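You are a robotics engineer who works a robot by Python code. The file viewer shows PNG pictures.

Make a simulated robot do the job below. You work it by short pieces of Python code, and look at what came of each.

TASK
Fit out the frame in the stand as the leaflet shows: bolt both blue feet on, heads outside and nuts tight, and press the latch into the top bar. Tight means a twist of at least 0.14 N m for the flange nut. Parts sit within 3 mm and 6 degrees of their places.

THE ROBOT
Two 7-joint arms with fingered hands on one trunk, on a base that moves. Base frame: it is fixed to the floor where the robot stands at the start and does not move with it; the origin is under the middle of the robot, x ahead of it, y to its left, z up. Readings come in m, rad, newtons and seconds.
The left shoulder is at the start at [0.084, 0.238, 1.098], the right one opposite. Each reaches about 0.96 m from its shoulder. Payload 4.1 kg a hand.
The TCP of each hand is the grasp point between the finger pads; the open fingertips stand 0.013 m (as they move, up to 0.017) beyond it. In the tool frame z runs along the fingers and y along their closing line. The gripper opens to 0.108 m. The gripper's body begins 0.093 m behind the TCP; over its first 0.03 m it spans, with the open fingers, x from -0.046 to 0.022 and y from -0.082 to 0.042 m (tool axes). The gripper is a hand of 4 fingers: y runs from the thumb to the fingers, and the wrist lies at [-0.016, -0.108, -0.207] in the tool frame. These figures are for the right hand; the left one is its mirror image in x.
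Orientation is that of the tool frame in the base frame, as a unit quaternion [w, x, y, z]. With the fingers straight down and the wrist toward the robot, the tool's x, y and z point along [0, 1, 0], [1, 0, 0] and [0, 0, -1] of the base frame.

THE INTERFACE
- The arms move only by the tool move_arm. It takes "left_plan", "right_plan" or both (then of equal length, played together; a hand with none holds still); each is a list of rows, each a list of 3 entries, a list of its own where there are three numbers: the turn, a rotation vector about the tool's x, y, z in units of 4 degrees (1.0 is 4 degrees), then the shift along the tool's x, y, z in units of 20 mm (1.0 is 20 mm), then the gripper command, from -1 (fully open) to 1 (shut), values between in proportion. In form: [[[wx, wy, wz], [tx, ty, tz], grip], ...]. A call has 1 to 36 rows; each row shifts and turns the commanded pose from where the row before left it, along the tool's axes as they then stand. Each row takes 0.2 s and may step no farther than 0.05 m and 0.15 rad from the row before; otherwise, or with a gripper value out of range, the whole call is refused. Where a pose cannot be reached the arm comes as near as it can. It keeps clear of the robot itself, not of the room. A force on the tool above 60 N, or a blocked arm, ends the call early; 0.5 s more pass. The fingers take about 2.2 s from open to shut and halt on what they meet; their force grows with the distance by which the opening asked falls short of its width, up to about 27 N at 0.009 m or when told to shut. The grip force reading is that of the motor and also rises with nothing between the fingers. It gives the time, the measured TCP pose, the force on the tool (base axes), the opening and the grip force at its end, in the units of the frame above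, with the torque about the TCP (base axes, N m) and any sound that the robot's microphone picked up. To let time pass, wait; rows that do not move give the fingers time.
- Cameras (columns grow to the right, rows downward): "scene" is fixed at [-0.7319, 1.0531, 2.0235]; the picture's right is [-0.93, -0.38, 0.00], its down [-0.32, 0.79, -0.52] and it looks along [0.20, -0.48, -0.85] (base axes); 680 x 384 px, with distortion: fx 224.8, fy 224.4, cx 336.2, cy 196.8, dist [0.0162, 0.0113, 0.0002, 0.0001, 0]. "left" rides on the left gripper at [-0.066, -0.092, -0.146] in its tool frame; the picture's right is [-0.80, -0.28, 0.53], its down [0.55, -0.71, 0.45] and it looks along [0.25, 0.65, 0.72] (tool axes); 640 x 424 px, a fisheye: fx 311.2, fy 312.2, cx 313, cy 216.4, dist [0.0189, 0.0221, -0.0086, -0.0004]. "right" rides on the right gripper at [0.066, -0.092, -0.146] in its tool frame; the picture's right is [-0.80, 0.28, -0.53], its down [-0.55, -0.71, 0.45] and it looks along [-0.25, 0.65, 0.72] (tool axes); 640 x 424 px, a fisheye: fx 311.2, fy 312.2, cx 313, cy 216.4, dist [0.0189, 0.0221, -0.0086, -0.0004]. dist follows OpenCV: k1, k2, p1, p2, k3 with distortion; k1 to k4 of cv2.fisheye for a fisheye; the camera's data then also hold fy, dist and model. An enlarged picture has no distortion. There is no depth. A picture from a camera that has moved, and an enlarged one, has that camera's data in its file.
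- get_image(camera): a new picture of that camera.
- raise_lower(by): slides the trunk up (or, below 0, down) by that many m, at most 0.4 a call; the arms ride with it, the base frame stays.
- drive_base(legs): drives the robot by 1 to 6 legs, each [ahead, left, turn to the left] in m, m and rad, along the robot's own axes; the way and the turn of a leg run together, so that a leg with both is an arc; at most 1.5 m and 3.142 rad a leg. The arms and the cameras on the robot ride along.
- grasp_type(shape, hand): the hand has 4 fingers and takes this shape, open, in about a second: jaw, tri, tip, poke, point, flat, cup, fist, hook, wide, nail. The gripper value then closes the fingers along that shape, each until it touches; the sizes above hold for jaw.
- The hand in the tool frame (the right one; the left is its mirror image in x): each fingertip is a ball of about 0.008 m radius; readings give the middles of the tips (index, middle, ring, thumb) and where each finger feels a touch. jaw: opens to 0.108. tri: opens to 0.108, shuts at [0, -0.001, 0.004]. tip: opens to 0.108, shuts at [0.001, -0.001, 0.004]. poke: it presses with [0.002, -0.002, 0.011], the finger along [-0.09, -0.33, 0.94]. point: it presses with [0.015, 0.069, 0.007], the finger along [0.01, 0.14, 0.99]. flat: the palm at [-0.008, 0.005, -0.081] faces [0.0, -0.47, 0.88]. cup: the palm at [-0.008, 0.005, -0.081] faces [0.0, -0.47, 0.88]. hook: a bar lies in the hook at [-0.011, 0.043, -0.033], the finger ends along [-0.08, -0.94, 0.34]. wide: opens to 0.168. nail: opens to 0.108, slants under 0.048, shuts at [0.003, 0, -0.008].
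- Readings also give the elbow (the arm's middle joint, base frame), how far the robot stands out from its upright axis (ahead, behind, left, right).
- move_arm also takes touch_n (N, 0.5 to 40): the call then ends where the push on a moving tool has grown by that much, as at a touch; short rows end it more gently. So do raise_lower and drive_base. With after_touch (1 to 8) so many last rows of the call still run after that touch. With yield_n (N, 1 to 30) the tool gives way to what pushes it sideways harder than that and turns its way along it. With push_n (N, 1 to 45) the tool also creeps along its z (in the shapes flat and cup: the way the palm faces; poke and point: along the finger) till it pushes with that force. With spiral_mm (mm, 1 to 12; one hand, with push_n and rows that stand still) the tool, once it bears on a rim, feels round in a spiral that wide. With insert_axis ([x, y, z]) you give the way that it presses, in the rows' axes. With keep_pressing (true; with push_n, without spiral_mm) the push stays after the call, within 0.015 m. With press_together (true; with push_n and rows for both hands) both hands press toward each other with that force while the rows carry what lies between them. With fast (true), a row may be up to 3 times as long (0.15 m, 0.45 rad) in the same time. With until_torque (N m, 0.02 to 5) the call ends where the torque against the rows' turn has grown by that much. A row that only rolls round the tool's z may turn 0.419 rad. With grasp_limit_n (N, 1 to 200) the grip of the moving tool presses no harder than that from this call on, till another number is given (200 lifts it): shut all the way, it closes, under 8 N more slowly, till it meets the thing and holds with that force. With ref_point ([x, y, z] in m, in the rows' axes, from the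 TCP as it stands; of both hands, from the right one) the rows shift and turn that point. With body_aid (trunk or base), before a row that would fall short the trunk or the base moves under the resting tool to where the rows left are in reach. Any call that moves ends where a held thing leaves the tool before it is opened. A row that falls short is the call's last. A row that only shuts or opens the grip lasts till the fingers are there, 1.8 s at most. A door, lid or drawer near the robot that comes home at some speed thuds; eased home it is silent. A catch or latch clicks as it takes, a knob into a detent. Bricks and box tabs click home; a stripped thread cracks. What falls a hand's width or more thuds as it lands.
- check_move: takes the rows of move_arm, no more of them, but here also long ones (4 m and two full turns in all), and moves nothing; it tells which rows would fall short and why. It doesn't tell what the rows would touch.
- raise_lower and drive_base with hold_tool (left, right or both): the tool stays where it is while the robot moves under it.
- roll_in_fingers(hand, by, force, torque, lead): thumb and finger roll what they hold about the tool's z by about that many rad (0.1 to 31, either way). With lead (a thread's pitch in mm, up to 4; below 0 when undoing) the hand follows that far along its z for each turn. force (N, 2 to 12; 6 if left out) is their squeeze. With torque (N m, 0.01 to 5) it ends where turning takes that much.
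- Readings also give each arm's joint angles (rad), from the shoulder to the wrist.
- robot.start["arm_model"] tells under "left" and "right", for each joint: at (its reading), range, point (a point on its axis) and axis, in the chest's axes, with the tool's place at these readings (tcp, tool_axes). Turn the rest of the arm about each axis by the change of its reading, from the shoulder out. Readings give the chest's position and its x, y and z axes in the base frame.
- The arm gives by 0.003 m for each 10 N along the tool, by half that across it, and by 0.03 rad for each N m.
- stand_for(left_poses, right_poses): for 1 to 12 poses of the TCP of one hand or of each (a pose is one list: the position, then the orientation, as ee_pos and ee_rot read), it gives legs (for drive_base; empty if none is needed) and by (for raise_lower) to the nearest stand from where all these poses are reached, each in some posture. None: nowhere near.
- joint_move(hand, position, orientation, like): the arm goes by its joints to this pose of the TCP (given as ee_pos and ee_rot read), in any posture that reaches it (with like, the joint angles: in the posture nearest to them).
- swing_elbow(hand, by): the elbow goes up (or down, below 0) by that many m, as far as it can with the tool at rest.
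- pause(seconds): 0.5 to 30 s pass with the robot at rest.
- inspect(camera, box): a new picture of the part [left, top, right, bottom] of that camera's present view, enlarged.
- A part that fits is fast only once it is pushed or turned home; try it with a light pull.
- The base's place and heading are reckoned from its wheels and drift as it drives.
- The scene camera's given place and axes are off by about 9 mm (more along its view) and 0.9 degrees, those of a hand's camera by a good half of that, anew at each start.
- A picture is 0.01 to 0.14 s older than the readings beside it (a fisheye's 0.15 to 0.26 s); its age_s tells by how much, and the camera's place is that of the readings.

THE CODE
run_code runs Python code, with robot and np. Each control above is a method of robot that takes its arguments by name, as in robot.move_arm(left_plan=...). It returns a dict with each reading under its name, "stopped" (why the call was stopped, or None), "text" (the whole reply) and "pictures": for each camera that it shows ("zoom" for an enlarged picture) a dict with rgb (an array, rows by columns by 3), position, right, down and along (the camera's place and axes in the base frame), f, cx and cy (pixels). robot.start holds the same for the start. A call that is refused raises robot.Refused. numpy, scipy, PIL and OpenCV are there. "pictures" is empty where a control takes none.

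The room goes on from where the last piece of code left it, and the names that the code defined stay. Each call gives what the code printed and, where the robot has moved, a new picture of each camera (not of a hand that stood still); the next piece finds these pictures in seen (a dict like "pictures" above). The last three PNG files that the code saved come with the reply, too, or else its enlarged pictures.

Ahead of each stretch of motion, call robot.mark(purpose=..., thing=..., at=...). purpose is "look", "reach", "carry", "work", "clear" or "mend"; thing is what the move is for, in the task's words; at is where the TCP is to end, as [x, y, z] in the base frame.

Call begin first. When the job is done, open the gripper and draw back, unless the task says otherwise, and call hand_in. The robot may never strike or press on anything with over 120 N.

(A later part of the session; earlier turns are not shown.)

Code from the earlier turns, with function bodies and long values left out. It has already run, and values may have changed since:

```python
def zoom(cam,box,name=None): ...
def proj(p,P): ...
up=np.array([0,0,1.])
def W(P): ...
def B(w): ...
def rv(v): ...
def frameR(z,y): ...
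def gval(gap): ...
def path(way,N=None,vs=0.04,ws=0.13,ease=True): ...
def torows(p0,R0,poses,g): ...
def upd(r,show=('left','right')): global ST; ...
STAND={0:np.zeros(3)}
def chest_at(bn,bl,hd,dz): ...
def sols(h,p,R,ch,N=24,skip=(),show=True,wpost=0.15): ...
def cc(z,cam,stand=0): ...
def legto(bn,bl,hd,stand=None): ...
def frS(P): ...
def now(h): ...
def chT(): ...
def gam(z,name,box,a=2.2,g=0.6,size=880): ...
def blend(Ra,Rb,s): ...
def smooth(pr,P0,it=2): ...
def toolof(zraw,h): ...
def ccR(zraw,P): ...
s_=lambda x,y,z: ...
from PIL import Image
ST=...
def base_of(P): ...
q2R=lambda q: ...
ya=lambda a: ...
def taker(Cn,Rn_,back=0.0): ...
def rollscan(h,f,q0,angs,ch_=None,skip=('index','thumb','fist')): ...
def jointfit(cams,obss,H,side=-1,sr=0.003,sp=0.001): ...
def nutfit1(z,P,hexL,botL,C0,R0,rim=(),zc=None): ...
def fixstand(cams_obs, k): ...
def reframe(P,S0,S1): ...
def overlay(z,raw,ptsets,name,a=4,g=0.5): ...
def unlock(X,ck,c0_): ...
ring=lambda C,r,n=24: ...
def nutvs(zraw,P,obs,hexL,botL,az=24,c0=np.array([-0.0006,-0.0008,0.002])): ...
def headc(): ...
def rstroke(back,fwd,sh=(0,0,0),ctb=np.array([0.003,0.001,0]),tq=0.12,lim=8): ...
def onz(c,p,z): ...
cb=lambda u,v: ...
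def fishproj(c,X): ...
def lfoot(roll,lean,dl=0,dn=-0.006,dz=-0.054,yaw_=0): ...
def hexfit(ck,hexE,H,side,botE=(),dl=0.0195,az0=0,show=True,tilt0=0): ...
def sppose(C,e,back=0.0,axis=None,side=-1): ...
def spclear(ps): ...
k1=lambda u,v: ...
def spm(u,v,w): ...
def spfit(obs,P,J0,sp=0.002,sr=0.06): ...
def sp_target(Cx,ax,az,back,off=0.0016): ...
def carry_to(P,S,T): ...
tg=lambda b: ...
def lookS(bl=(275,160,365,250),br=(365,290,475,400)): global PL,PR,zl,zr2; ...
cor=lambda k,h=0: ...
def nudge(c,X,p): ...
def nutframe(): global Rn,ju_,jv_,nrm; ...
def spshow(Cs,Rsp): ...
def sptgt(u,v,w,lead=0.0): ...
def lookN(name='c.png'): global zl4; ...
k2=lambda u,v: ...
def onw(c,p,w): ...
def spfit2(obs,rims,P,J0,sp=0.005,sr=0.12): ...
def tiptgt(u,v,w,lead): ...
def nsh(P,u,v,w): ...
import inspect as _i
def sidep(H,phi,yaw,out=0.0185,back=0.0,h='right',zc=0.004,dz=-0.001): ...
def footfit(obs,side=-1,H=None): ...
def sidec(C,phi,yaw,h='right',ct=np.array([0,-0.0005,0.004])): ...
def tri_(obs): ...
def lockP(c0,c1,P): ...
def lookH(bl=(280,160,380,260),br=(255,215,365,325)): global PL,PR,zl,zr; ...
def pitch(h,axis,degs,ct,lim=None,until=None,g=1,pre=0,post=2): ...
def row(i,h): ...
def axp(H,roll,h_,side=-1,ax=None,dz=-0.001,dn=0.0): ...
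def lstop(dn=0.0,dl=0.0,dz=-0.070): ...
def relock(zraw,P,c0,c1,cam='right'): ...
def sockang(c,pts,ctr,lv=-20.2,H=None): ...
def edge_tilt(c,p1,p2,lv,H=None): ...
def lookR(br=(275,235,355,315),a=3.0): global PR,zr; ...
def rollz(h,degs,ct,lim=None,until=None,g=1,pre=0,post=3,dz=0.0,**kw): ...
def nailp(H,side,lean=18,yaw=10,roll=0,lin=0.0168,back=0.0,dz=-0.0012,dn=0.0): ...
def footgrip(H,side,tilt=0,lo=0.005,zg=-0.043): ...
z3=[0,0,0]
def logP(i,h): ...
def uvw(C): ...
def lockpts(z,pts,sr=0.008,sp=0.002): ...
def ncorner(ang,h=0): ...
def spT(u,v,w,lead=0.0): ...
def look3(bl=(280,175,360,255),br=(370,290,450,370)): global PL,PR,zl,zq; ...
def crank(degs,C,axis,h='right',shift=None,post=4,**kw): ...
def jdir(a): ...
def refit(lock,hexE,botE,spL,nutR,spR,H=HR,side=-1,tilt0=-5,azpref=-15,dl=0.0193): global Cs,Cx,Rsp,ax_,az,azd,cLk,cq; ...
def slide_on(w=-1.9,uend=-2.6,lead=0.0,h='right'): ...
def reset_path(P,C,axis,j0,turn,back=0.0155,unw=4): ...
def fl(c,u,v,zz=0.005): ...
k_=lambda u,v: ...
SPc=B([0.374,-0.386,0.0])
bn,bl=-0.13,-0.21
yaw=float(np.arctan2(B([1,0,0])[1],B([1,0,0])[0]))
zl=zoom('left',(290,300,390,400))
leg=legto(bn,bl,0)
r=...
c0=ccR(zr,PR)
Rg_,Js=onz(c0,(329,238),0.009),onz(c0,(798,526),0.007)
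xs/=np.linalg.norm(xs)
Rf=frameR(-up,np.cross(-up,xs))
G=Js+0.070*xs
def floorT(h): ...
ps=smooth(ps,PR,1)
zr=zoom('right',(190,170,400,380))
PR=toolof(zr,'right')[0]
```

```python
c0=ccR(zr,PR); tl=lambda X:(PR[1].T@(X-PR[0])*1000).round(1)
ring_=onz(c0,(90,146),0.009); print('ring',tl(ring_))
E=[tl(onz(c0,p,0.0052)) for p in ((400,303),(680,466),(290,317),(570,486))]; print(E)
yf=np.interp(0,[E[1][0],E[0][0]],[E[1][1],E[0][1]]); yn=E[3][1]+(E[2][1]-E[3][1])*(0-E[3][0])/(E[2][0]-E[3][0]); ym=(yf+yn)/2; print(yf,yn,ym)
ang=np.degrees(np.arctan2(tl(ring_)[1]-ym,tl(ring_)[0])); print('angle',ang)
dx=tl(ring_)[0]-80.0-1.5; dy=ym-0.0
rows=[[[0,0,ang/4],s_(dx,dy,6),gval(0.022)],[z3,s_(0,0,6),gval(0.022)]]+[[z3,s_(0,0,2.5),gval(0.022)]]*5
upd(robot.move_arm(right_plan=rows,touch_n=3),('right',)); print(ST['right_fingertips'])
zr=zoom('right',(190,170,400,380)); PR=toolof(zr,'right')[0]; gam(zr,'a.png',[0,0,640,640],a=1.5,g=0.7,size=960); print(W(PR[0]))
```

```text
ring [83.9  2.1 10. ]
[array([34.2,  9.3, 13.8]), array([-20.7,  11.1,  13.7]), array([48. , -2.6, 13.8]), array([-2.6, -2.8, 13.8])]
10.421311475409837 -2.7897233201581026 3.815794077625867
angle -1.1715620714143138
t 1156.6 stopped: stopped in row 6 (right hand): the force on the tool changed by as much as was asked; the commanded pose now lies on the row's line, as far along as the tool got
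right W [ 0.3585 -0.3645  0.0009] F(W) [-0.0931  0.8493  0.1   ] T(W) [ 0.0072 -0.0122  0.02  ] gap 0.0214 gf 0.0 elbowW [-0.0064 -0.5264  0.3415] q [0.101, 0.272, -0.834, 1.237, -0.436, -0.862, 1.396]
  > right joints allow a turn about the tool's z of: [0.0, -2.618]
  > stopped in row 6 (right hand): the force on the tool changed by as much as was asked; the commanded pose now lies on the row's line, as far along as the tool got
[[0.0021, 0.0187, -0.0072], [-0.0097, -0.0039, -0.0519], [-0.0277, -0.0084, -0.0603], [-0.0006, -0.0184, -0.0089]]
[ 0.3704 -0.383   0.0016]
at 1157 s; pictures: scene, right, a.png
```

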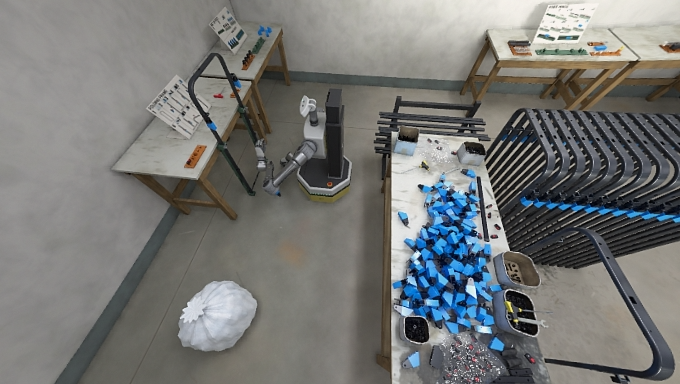

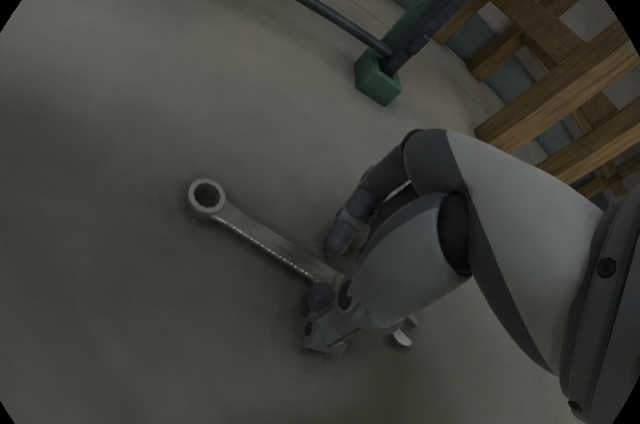

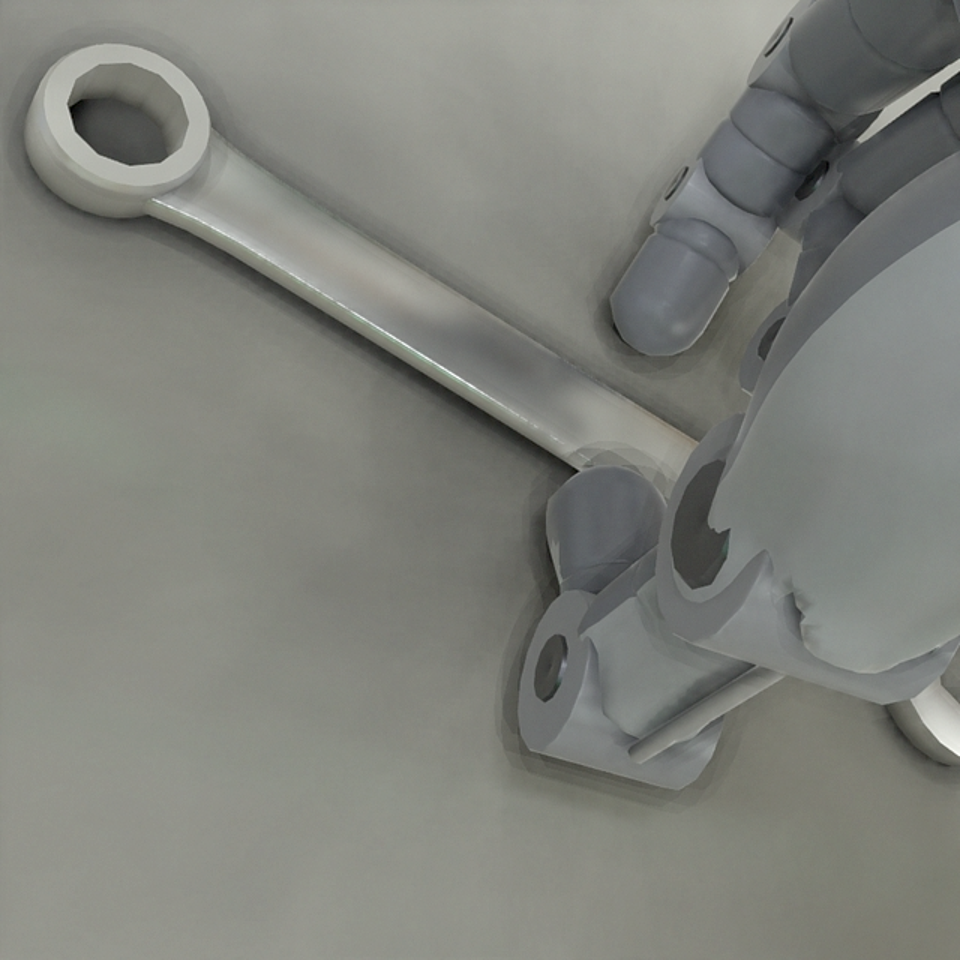

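```python
upd(robot.move_arm(right_plan=[[z3,z3,gval(0.022)]]*3+[[z3,z3,1.0]]*4,push_n=4,grasp_limit_n=16),('right',)); print(ST['right_fingertips'])
zr=zoom('right',(190,170,430,400)); PR=toolof(zr,'right')[0]; gam(zr,'a.png',[0,0,640,640],a=1.5,g=0.7,size=960); print(W(PR[0]))
```

```text
t 1158.5 stopped: None
right W [ 0.3606 -0.3657  0.0004] F(W) [ 1.7917 -0.6631  2.8   ] T(W) [ 0.0023 -0.0315  0.    ] gap 0.0076 gf 5.5 elbowW [-0.0074 -0.5244  0.3459] q [0.101, 0.271, -0.831, 1.232, -0.445, -0.857, 1.401]
  > right_touch: [[0.005, 0.0064, 0.0], -, -, [0.0007, -0.0095, -0.0024]]
  > right joints allow a turn about the tool's z of: [0.0, -2.443]
[[0.0028, 0.0097, -0.0066], [-0.0097, -0.0039, -0.0519], [-0.0277, -0.0084, -0.0603], [0.0016, -0.0163, -0.0088]]
[ 0.3699 -0.3832  0.0018]
at 1158 s; pictures: scene, right, a.png
```

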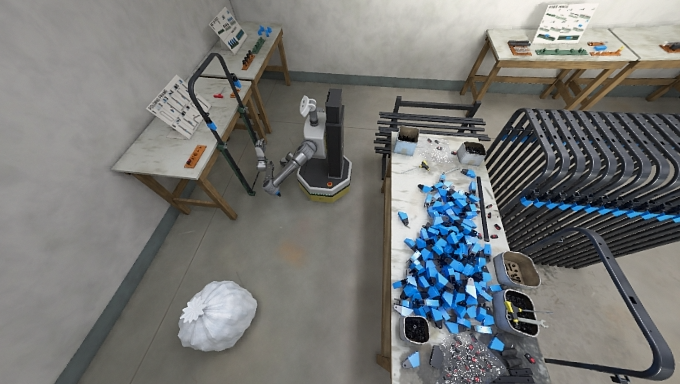

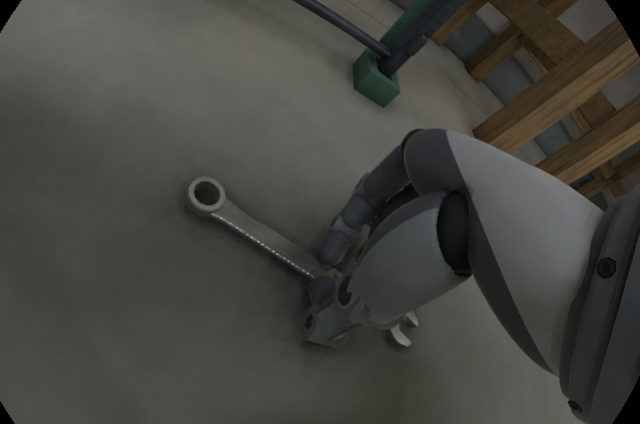

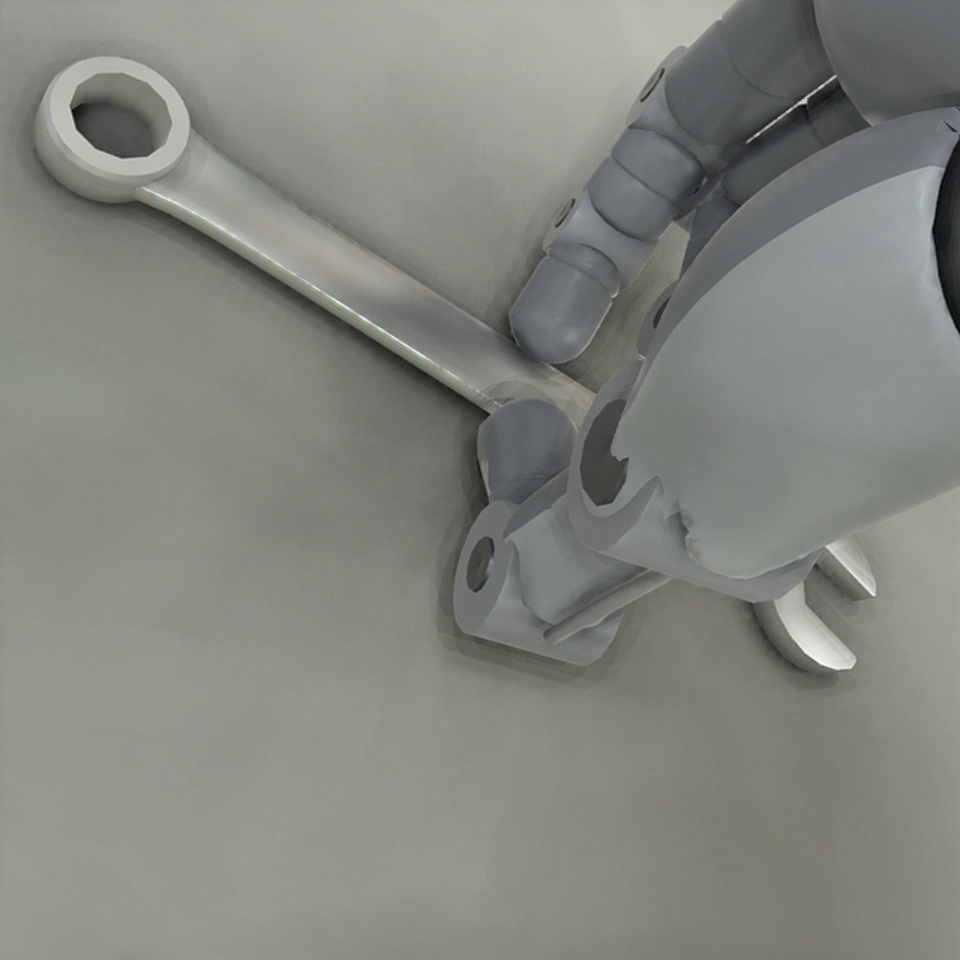

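```python
upd(robot.move_arm(right_plan=[[z3,z3,1.0]]*2+[[z3,s_(0,-1,-4),1.0],[z3,s_(0,0,-8),1.0],[z3,z3,1.0]]),('right',)); print(ST['right_fingertips'])
zr=zoom('right',(190,170,430,400)); PR=toolof(zr,'right')[0]; gam(zr,'a.png',[0,0,640,640],a=1.5,g=0.7,size=960); print(W(PR[0]))
```

```text
t 1160.0 stopped: None
right W [ 0.3573 -0.3663  0.0121] F(W) [-0.874 -0.19  -0.6  ] T(W) [0. 0. 0.] gap 0.0068 gf 5.4 elbowW [-0.0129 -0.5311  0.3456] q [0.089, 0.281, -0.827, 1.286, -0.428, -0.892, 1.375]
  > right_touch: [[0.0003, 0.0051, -0.0026], -, -, [-0.0013, -0.0086, -0.0017]]
  > right joints allow a turn about the tool's z of: [0.0, -2.793]
[[0.0034, 0.0093, -0.0084], [-0.0086, -0.0038, -0.055], [-0.0271, -0.0069, -0.0645], [0.002, -0.0131, -0.0093]]
[ 0.3682 -0.3841  0.0115]
at 1160 s; pictures: scene, right, a.png
```

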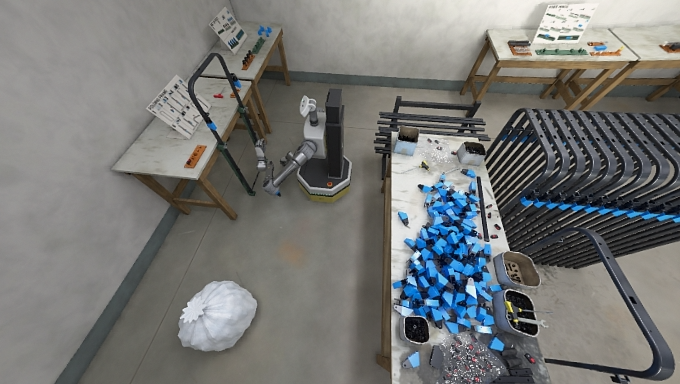

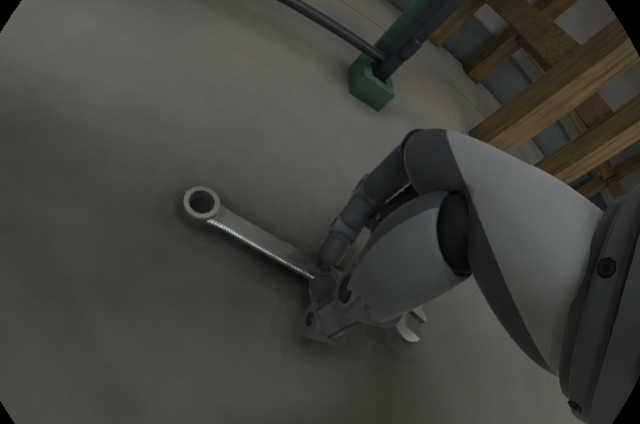

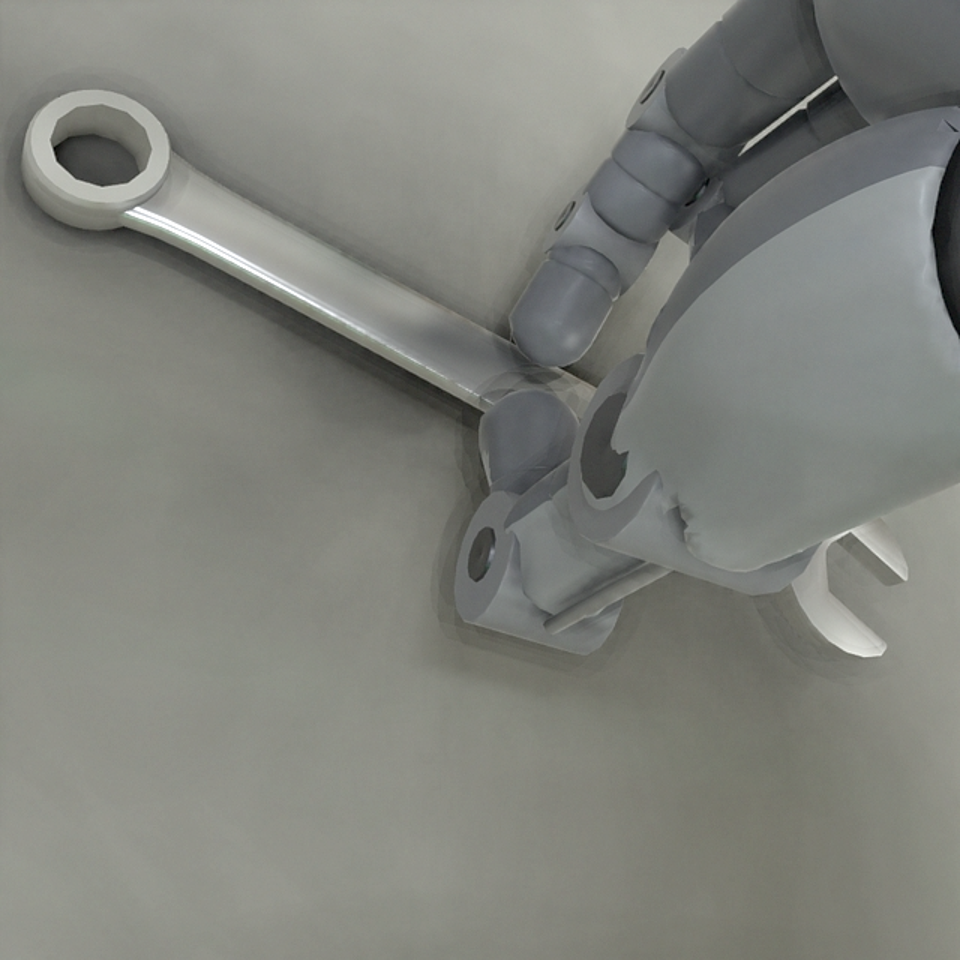

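```python
upd(robot.move_arm(right_plan=[[z3,z3,1.0]]*4,grasp_limit_n=17),('right',)); print(ST['right_fingertips'])
za=zoom('right',(190,170,430,400)); gam(za,'b.png',[0,0,640,640],a=1.5,g=0.7,size=960)
upd(robot.move_arm(right_plan=[[z3,s_(0,0,-5),1.0],[z3,s_(0,0,-7),1.0],[z3,z3,1.0]]),('right',)); print(ST['right_fingertips'])
zr=zoom('right',(190,170,430,400)); PR=toolof(zr,'right')[0]; gam(zr,'a.png',[0,0,640,640],a=1.5,g=0.7,size=960); print(W(PR[0]))
```

```text
t 1161.0 stopped: None
right W [ 0.3573 -0.3661  0.0122] F(W) [-0.5852 -0.6764 -0.2   ] T(W) [ 0.0241 -0.0268  0.    ] gap 0.0063 gf 5.1 elbowW [-0.0129 -0.5311  0.3456] q [0.089, 0.281, -0.827, 1.286, -0.428, -0.892, 1.375]
  > right_touch: [[0.0011, 0.005, -0.0014], -, -, [-0.002, -0.0082, -0.0027]]
  > right joints allow a turn about the tool's z of: [0.0, -2.793]
[[0.0033, 0.0091, -0.0074], [-0.0086, -0.0038, -0.055], [-0.0271, -0.0069, -0.0645], [0.002, -0.0131, -0.0093]]
t 1162.0 stopped: None
right W [ 0.3582 -0.3646  0.0232] F(W) [ 0.4864  0.2888 -0.8   ] T(W) [ 0.0169 -0.0146 -0.01  ] gap 0.0043 gf 11.7 elbowW [-0.015  -0.532   0.3469] q [0.082, 0.291, -0.822, 1.339, -0.412, -0.927, 1.347]
  > right_touch: [[0.0013, 0.0062, -0.0006], -, -, [-0.0001, -0.0068, -0.0041]]
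  > right joints allow a turn about the tool's z of: [0.0, -2.967]
[[0.0033, 0.0091, -0.0074], [-0.0091, -0.0038, -0.0588], [-0.0278, -0.0053, -0.0671], [0.0012, -0.0122, -0.0085]]
[ 0.3689 -0.3829  0.0224]
at 1162 s; pictures: scene, right, b.png, a.png
```

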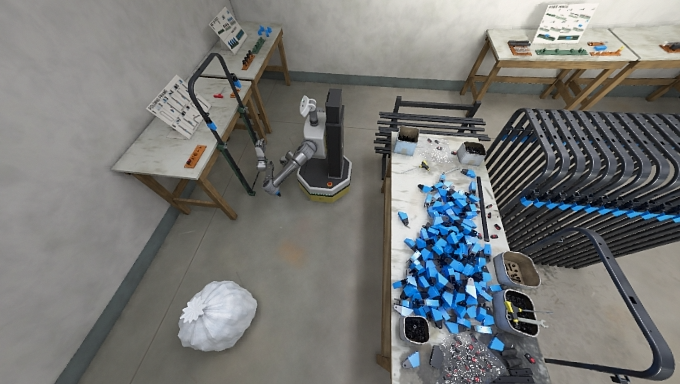

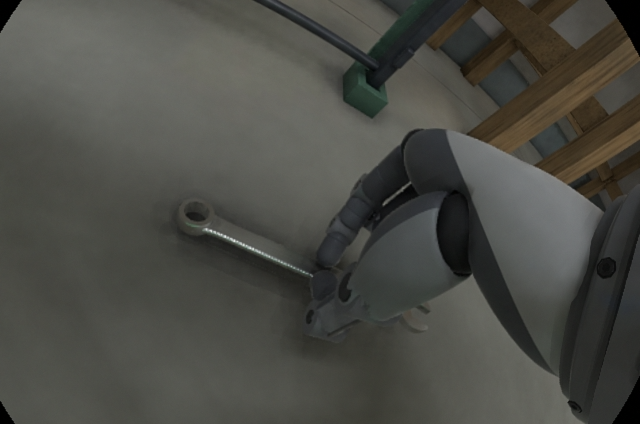

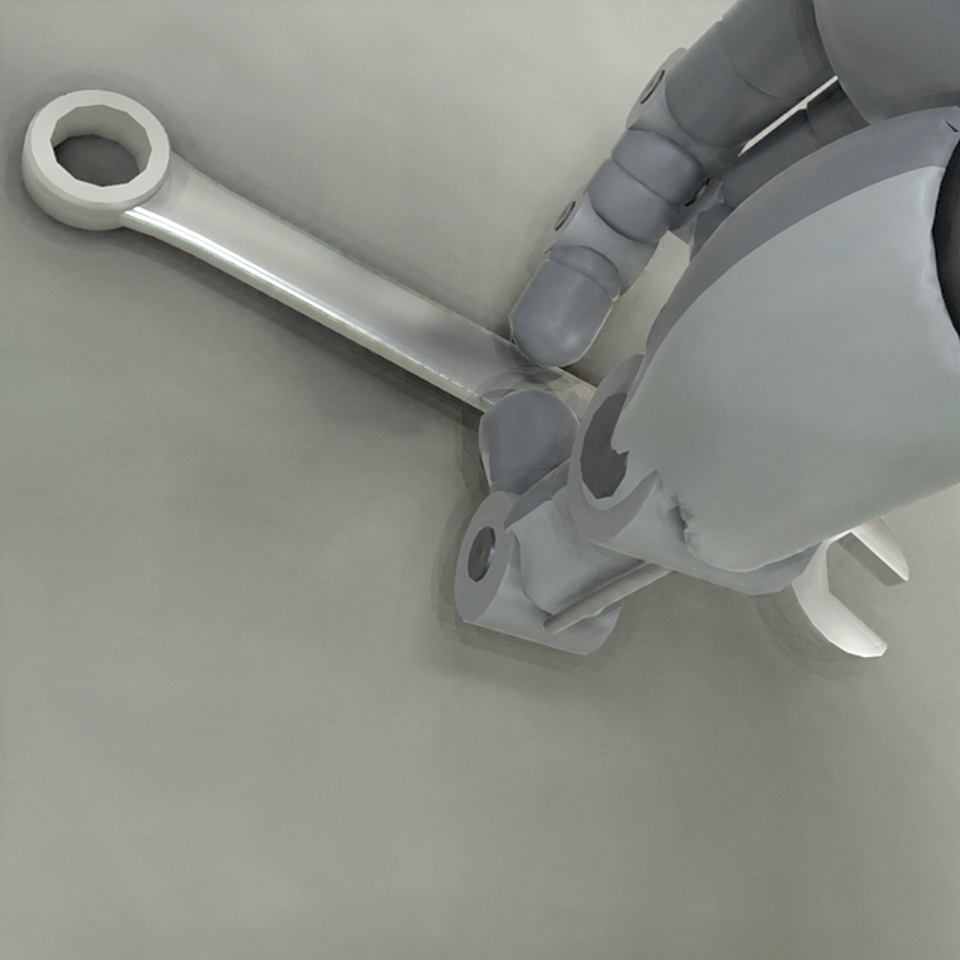

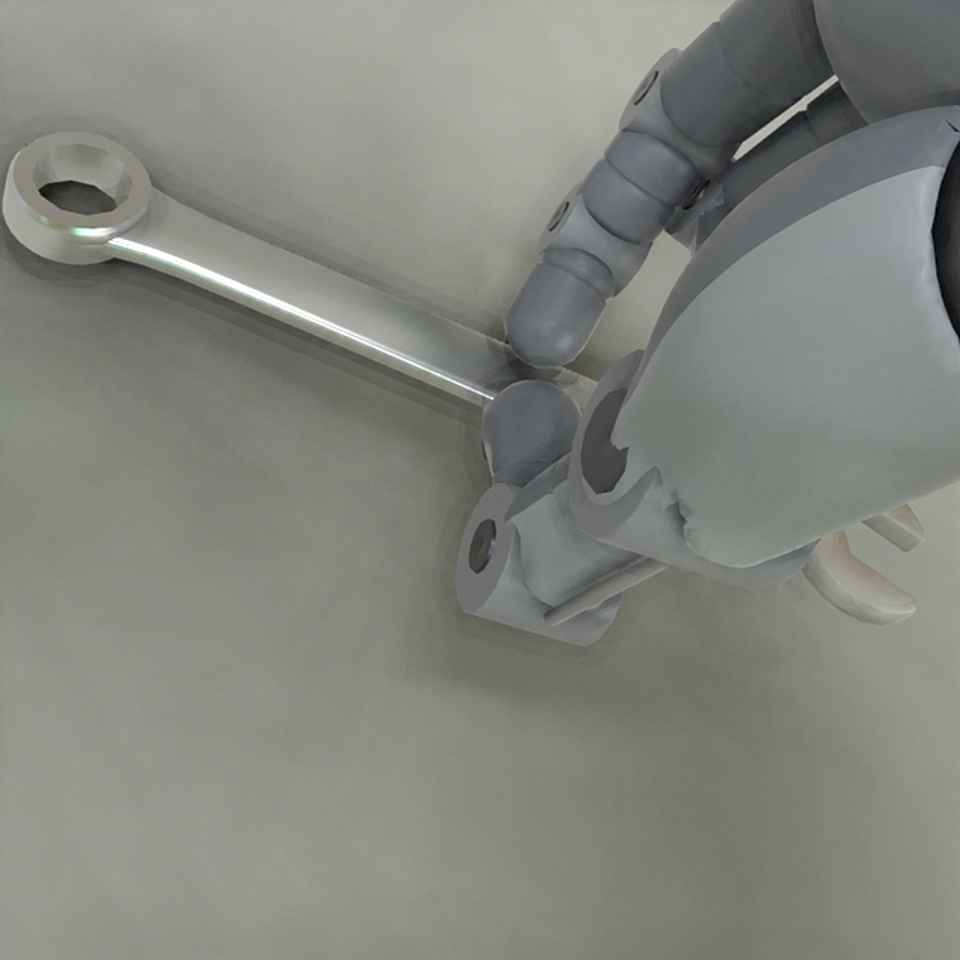

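```python
g22=gval(0.022)
rows=[[z3,s_(0,0,7),1.0],[z3,s_(0,0,7),1.0],[z3,s_(0,0,4),1.0],[z3,s_(0,0,2.5),1.0],[z3,z3,g22],[z3,s_(3,0,-9),g22],[z3,s_(18,0,-3),g22],[z3,s_(22,0,0),g22],[z3,s_(12,0,0),g22]]
upd(robot.move_arm(right_plan=rows),('right',)); print(ST['right_fingertips'])
zr=zoom('right',(250,210,430,390)); PR=toolof(zr,'right')[0]; gam(zr,'a.png',[0,0,640,640],a=1.5,g=0.7,size=960); print(W(PR[0]))
```

```text
t 1165.0 stopped: None
right W [ 0.3693 -0.3122  0.0151] F(W) [-0.6536  0.2698  0.2   ] T(W) [ 0.0169 -0.0146 -0.01  ] gap 0.0233 gf 0.2 elbowW [ 0.0253 -0.5123  0.3492] q [0.199, 0.248, -0.979, 1.227, -0.396, -0.977, 1.504]
  > right joints allow a turn about the tool's z of: [0.0, -2.443]
[[0.002, 0.0191, -0.0072], [-0.0094, -0.004, -0.0513], [-0.0273, -0.0069, -0.0596], [0.0001, -0.02, -0.0084]]
[ 0.3817 -0.33    0.0147]
at 1165 s; pictures: scene, right, a.png
```

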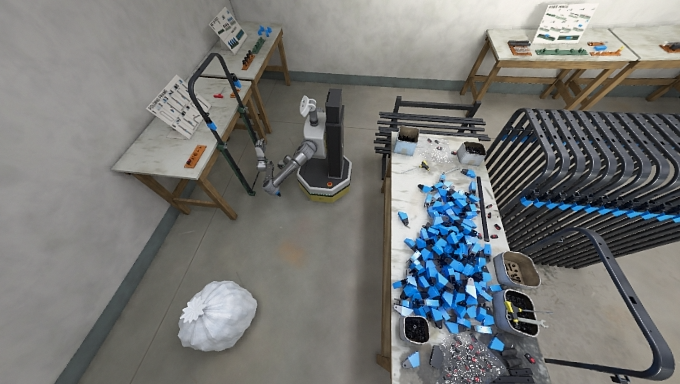

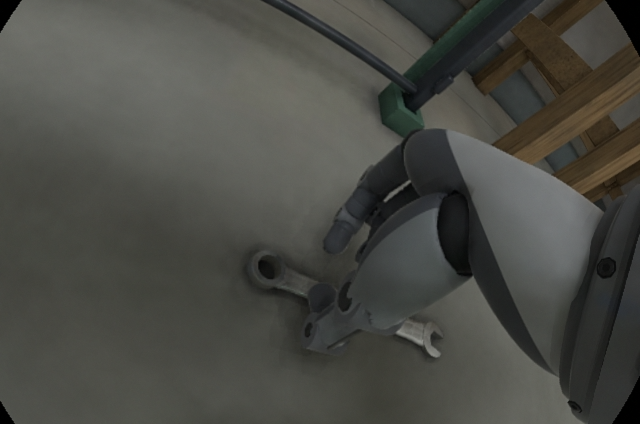

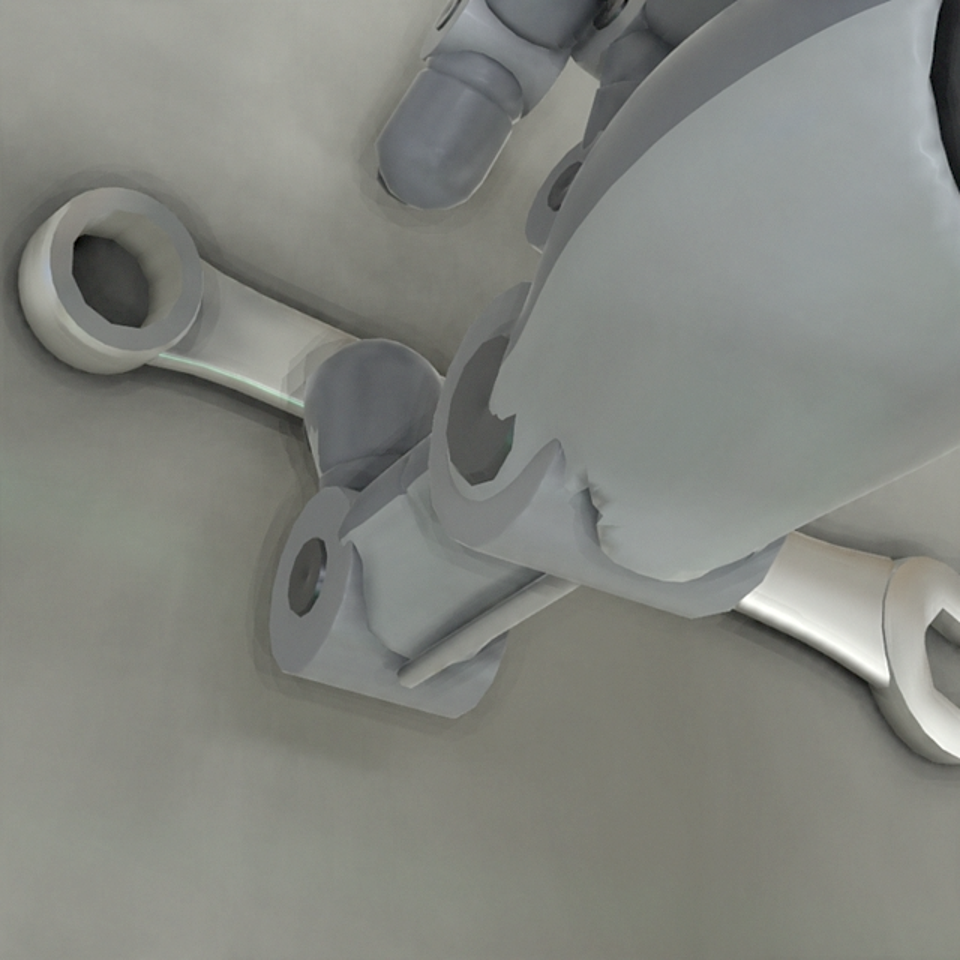

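```python
r=robot.get_image(camera='right'); Image.fromarray(gam(r['pictures']['right']['rgb']) if False else r['pictures']['right']['rgb']).save('a.png')
Image.fromarray(zr['rgb']).save('b.png')
```

```text
at 1165 s; pictures: a.png, b.png
```

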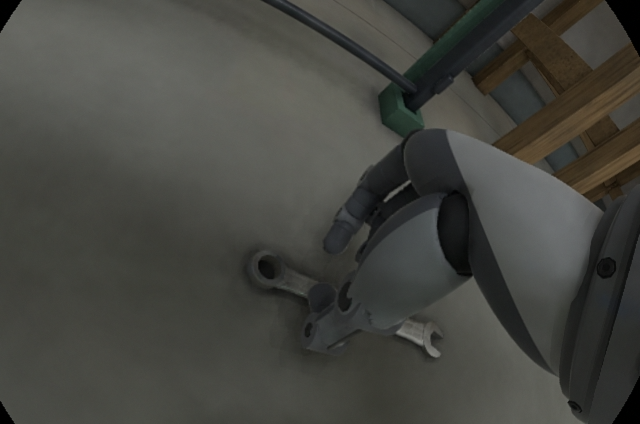

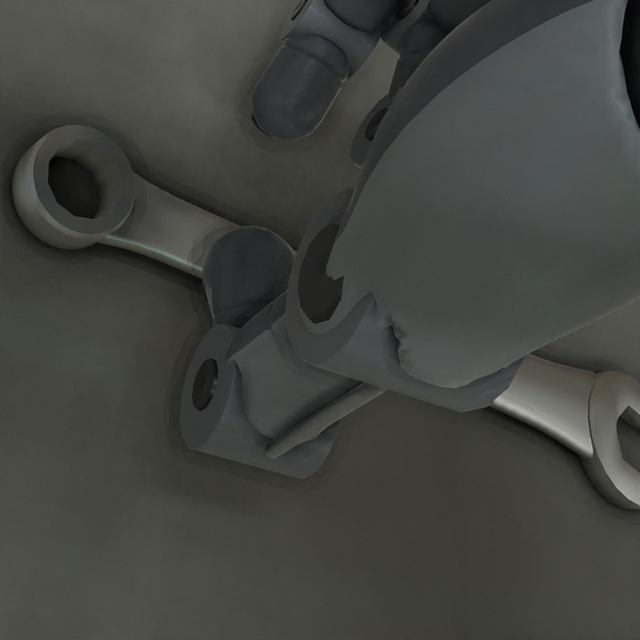

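```python
c=ccR(zr,PR); P=now('right')
print(W(P[0]),[W(P[1][:,i]).round(3) for i in range(3)])
for nm,p,z in [('ring',(127,270),0.009),('near1',(165,356),0.005),('near2',(300,403),0.005),('far1',(205,261),0.006),('far2',(350,338),0.006),('near3',(745,603),0.005),('near4',(885,675),0.005),('far3',(790,535),0.006),('far4',(885,560),0.006)]:
    X=onz(c,p,z); print(nm,W(X).round(4),(P[1].T@(X-P[0])*1000).round(1))
print(ST['right_fingertips'])
for t in ST['right_fingertips']:
    print((P[1].T@(frS((np.array(t),np.eye(3)))[0]-P[0])*1000).round(1))
```

```text
[ 0.3821 -0.3297  0.0148] [array([ 0.246,  0.969, -0.003]), array([ 0.969, -0.246,  0.   ]), array([-0.001, -0.003, -1.   ])]
ring [ 0.3784 -0.2976  0.009 ] [ 30.2 -11.4   5.7]
near1 [ 0.3709 -0.3059  0.005 ] [ 20.3 -16.7   9.8]
near2 [ 0.3698 -0.3254  0.005 ] [  1.2 -12.9   9.8]
far1 [ 0.3842 -0.3092  0.006 ] [20.5 -3.   8.8]
far2 [ 0.3799 -0.3317  0.006 ] [-2.4 -1.6  8.8]
near3 [ 0.359  -0.4026  0.005 ] [-76.2  -4.5  10. ]
near4 [ 0.3536 -0.4313  0.005 ] [-105.4   -2.6   10.1]
far3 [ 0.3704 -0.4125  0.006 ] [-83.   9.   9.]
far4 [ 0.3707 -0.4337  0.006 ] [-103.6   14.6    9.1]
[[0.002, 0.0191, -0.0072], [-0.0094, -0.004, -0.0513], [-0.0273, -0.0069, -0.0596], [0.0001, -0.02, -0.0084]]
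[ 244.2 -425.2   21.3]
[ 221.6 -437.3   65.5]
[ 219.3 -455.3   73.8]
[ 205.2 -428.3   22.6]
at 1165 s; pictures: none, as the robot has not moved
```

```python
P=now('right')
R1=P[1]@rv(np.radians([0,0,-6.9])); p1=P[0]+P[1]@np.array([0.0063,-0.0080,0.002])
p2=p1+np.array([0,0,-0.016])
robot.mark(purpose='mend',thing='spanner',at=[float(v) for v in p2])
ps=[((P[0]+p1)/2,blend(P[1],R1,0.5)),(p1,R1)]+[(p1+(p2-p1)*f,R1) for f in (0.25,0.5,0.75,1.0)]
r=upd(robot.move_arm(right_plan=torows(*P,ps,g22),touch_n=3),('right',))
zr=zoom('right',[240,210,400,370]); PR=toolof(zr,'right')[0]; gam(zr,'a.png',[0,0,640,640],a=1.8,g=0.6,size=960)
print(W(PR[0]),ST['right_fingertips'])
```

```text
t 1167.0 stopped: stopped in row 6 (right hand): the force on the tool changed by as much as was asked; the commanded pose now lies on the row's line, as far along as the tool got
right W [ 0.3629 -0.3028 -0.0003] F(W) [0.3648 0.2166 0.8   ] T(W) [-0.0027 -0.0509  0.02  ] gap 0.0233 gf 0.1 elbowW [ 0.0312 -0.5156  0.3488] q [0.204, 0.26, -1.012, 1.189, -0.393, -0.869, 1.457]
  > right_touch: [[0.0047, 0.0157, 0.0012], -, -, -]
  > right joints allow a turn about the tool's z of: [0.0, -2.269]
  > stopped in row 6 (right hand): the force on the tool changed by as much as was asked; the commanded pose now lies on the row's line, as far along as the tool got
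[ 0.3765 -0.3216  0.0011] [[0.0022, 0.0179, -0.0072], [-0.0094, -0.004, -0.0513], [-0.0273, -0.0069, -0.0596], [0.0001, -0.02, -0.0084]]
at 1167 s; pictures: scene, right, a.png
```

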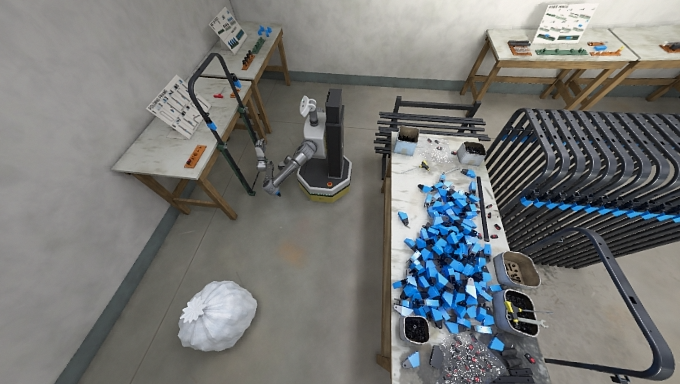

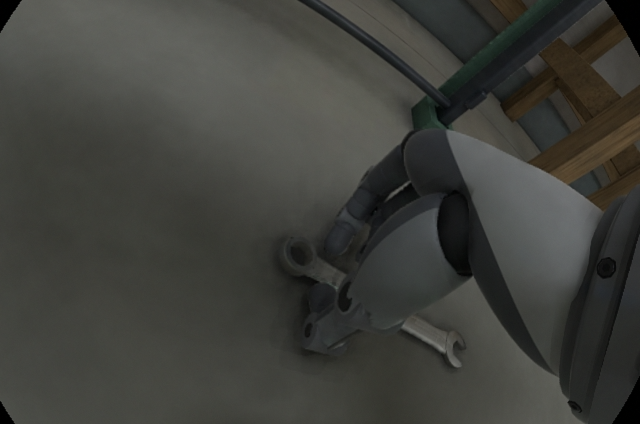

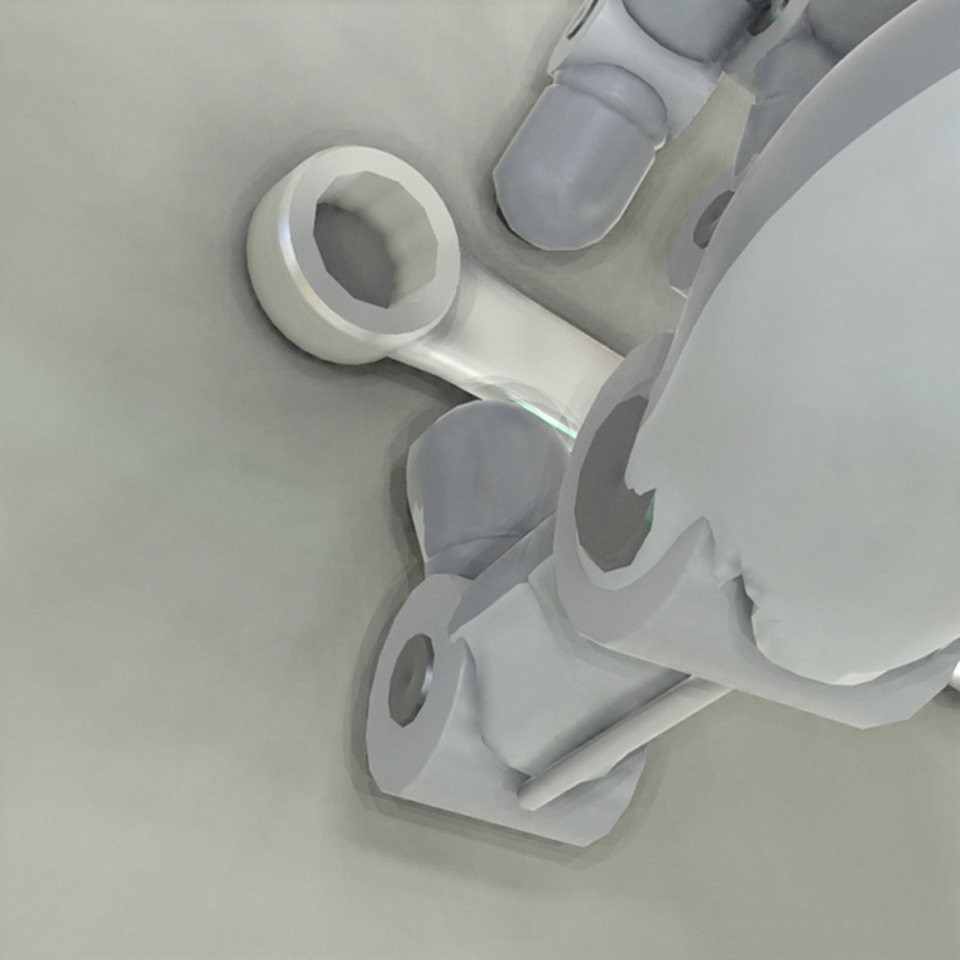

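```python
r=upd(robot.move_arm(right_plan=[[z3,z3,g22]]*2+[[z3,z3,1.0]]*6,push_n=3.5,grasp_limit_n=7),('right',))
zr=zoom('right',[240,210,400,370]); PR=toolof(zr,'right')[0]; gam(zr,'a.png',[0,0,640,640],a=1.8,g=0.6,size=960)
print(W(PR[0]),ST['right_fingertips'])
```

```text
t 1169.3 stopped: None
right W [ 0.3617 -0.3045  0.0009] F(W) [-0.5377 -0.8949  2.9   ] T(W) [-0.0049 -0.0194  0.02  ] gap 0.0089 gf 5.3 elbowW [ 0.0312 -0.5156  0.3488] q [0.202, 0.26, -1.012, 1.189, -0.393, -0.869, 1.456]
  > right_touch: [[0.0032, 0.007, -0.0042], -, -, [0.0022, -0.0057, -0.0052]]
  > right joints allow a turn about the tool's z of: [0.0, -2.269]
[ 0.3752 -0.3223 -0.0002] [[0.0034, 0.0121, -0.0077], [-0.0087, -0.0039, -0.0592], [-0.0269, -0.0061, -0.0663], [0.0027, -0.0113, -0.0092]]
at 1169 s; pictures: scene, right, a.png
```

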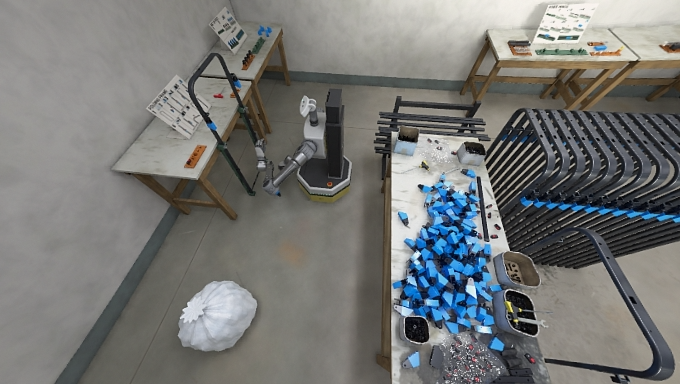

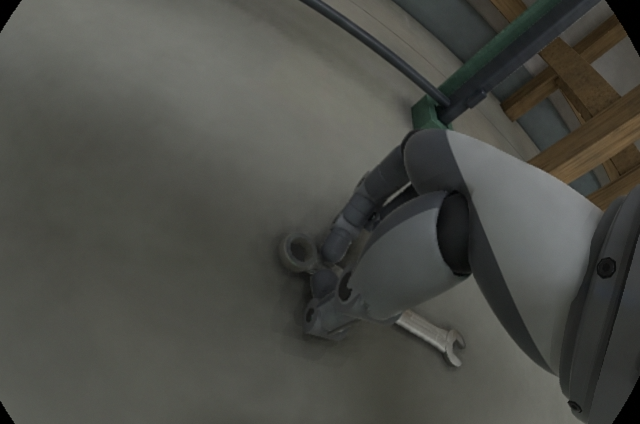

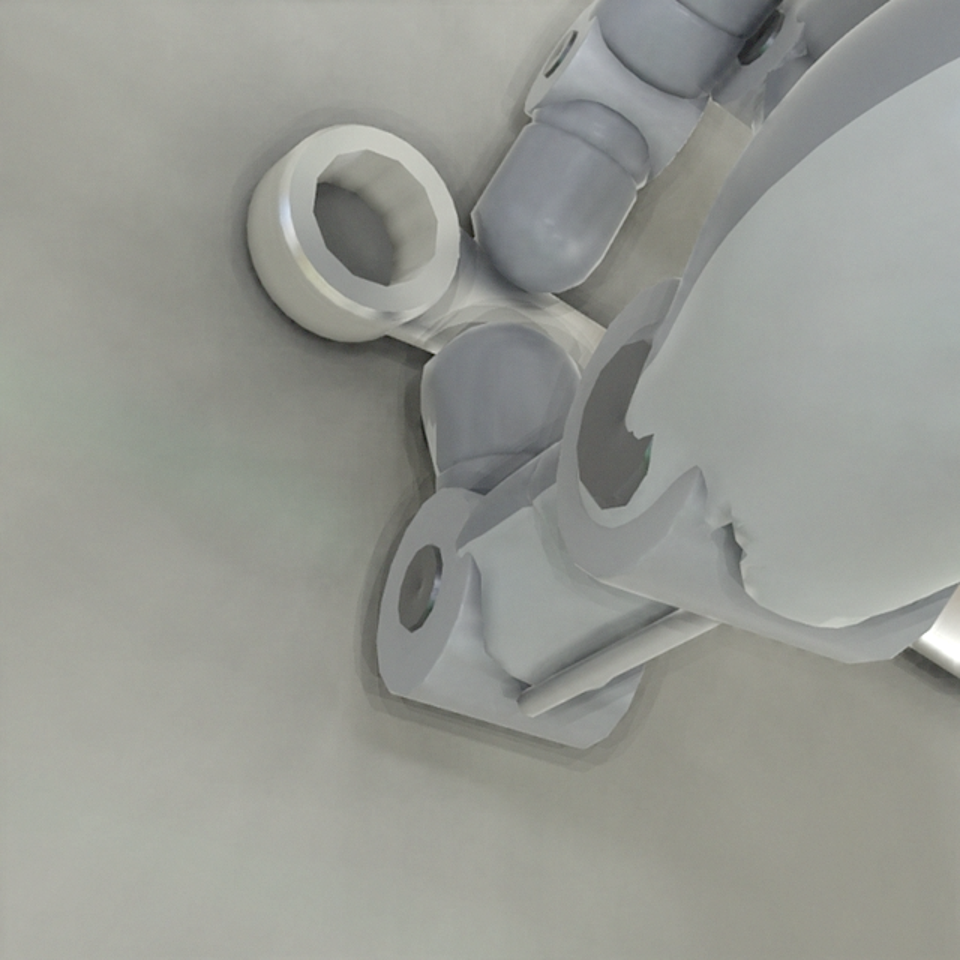

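```python
P=now('right'); P0arc=P; Lh=0.139; xh=P[1][:,0].copy(); xh[2]=0; xh/=np.linalg.norm(xh); Jend=P[0]-Lh*xh
arc=lambda d:(Jend+Lh*(np.cos(np.radians(d))*xh+np.sin(np.radians(d))*up),P0arc[1])
robot.mark(purpose='mend',thing='spanner',at=[float(v) for v in arc(25)[0]])
r=upd(robot.move_arm(right_plan=torows(*P,[arc(d) for d in (2,5,8.5,12.5,17,21.5,25)],1.0)),('right',))
zr=zoom('right',[240,210,400,370]); PR=toolof(zr,'right')[0]; gam(zr,'a.png',[0,0,640,640],a=1.8,g=0.6,size=960)
print(W(PR[0]),ST['right_fingertips'])
```

```text
t 1171.2 stopped: stopped in row 7 (right hand): the held thing left the tool; the commanded pose is now the measured one
right W [ 0.3608 -0.3122  0.0492] F(W) [-0.6308 -0.0456 -0.3   ] T(W) [-0.0049 -0.0194  0.02  ] gap 0.0 gf 6.6 elbowW [ 0.0167 -0.5419  0.351 ] q [0.171, 0.323, -0.976, 1.417, -0.328, -1.004, 1.344]
  > right joints allow a turn about the tool's z of: [0.0, -6.283]
  > stopped in row 7 (right hand): the held thing left the tool; the commanded pose is now the measured one
[ 0.3739 -0.3296  0.05  ] [[0.0027, 0.0074, -0.0069], [-0.0092, -0.0043, -0.0527], [-0.0271, -0.0071, -0.0604], [0.0012, -0.0079, -0.0091]]
at 1171 s; pictures: scene, right, a.png
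```

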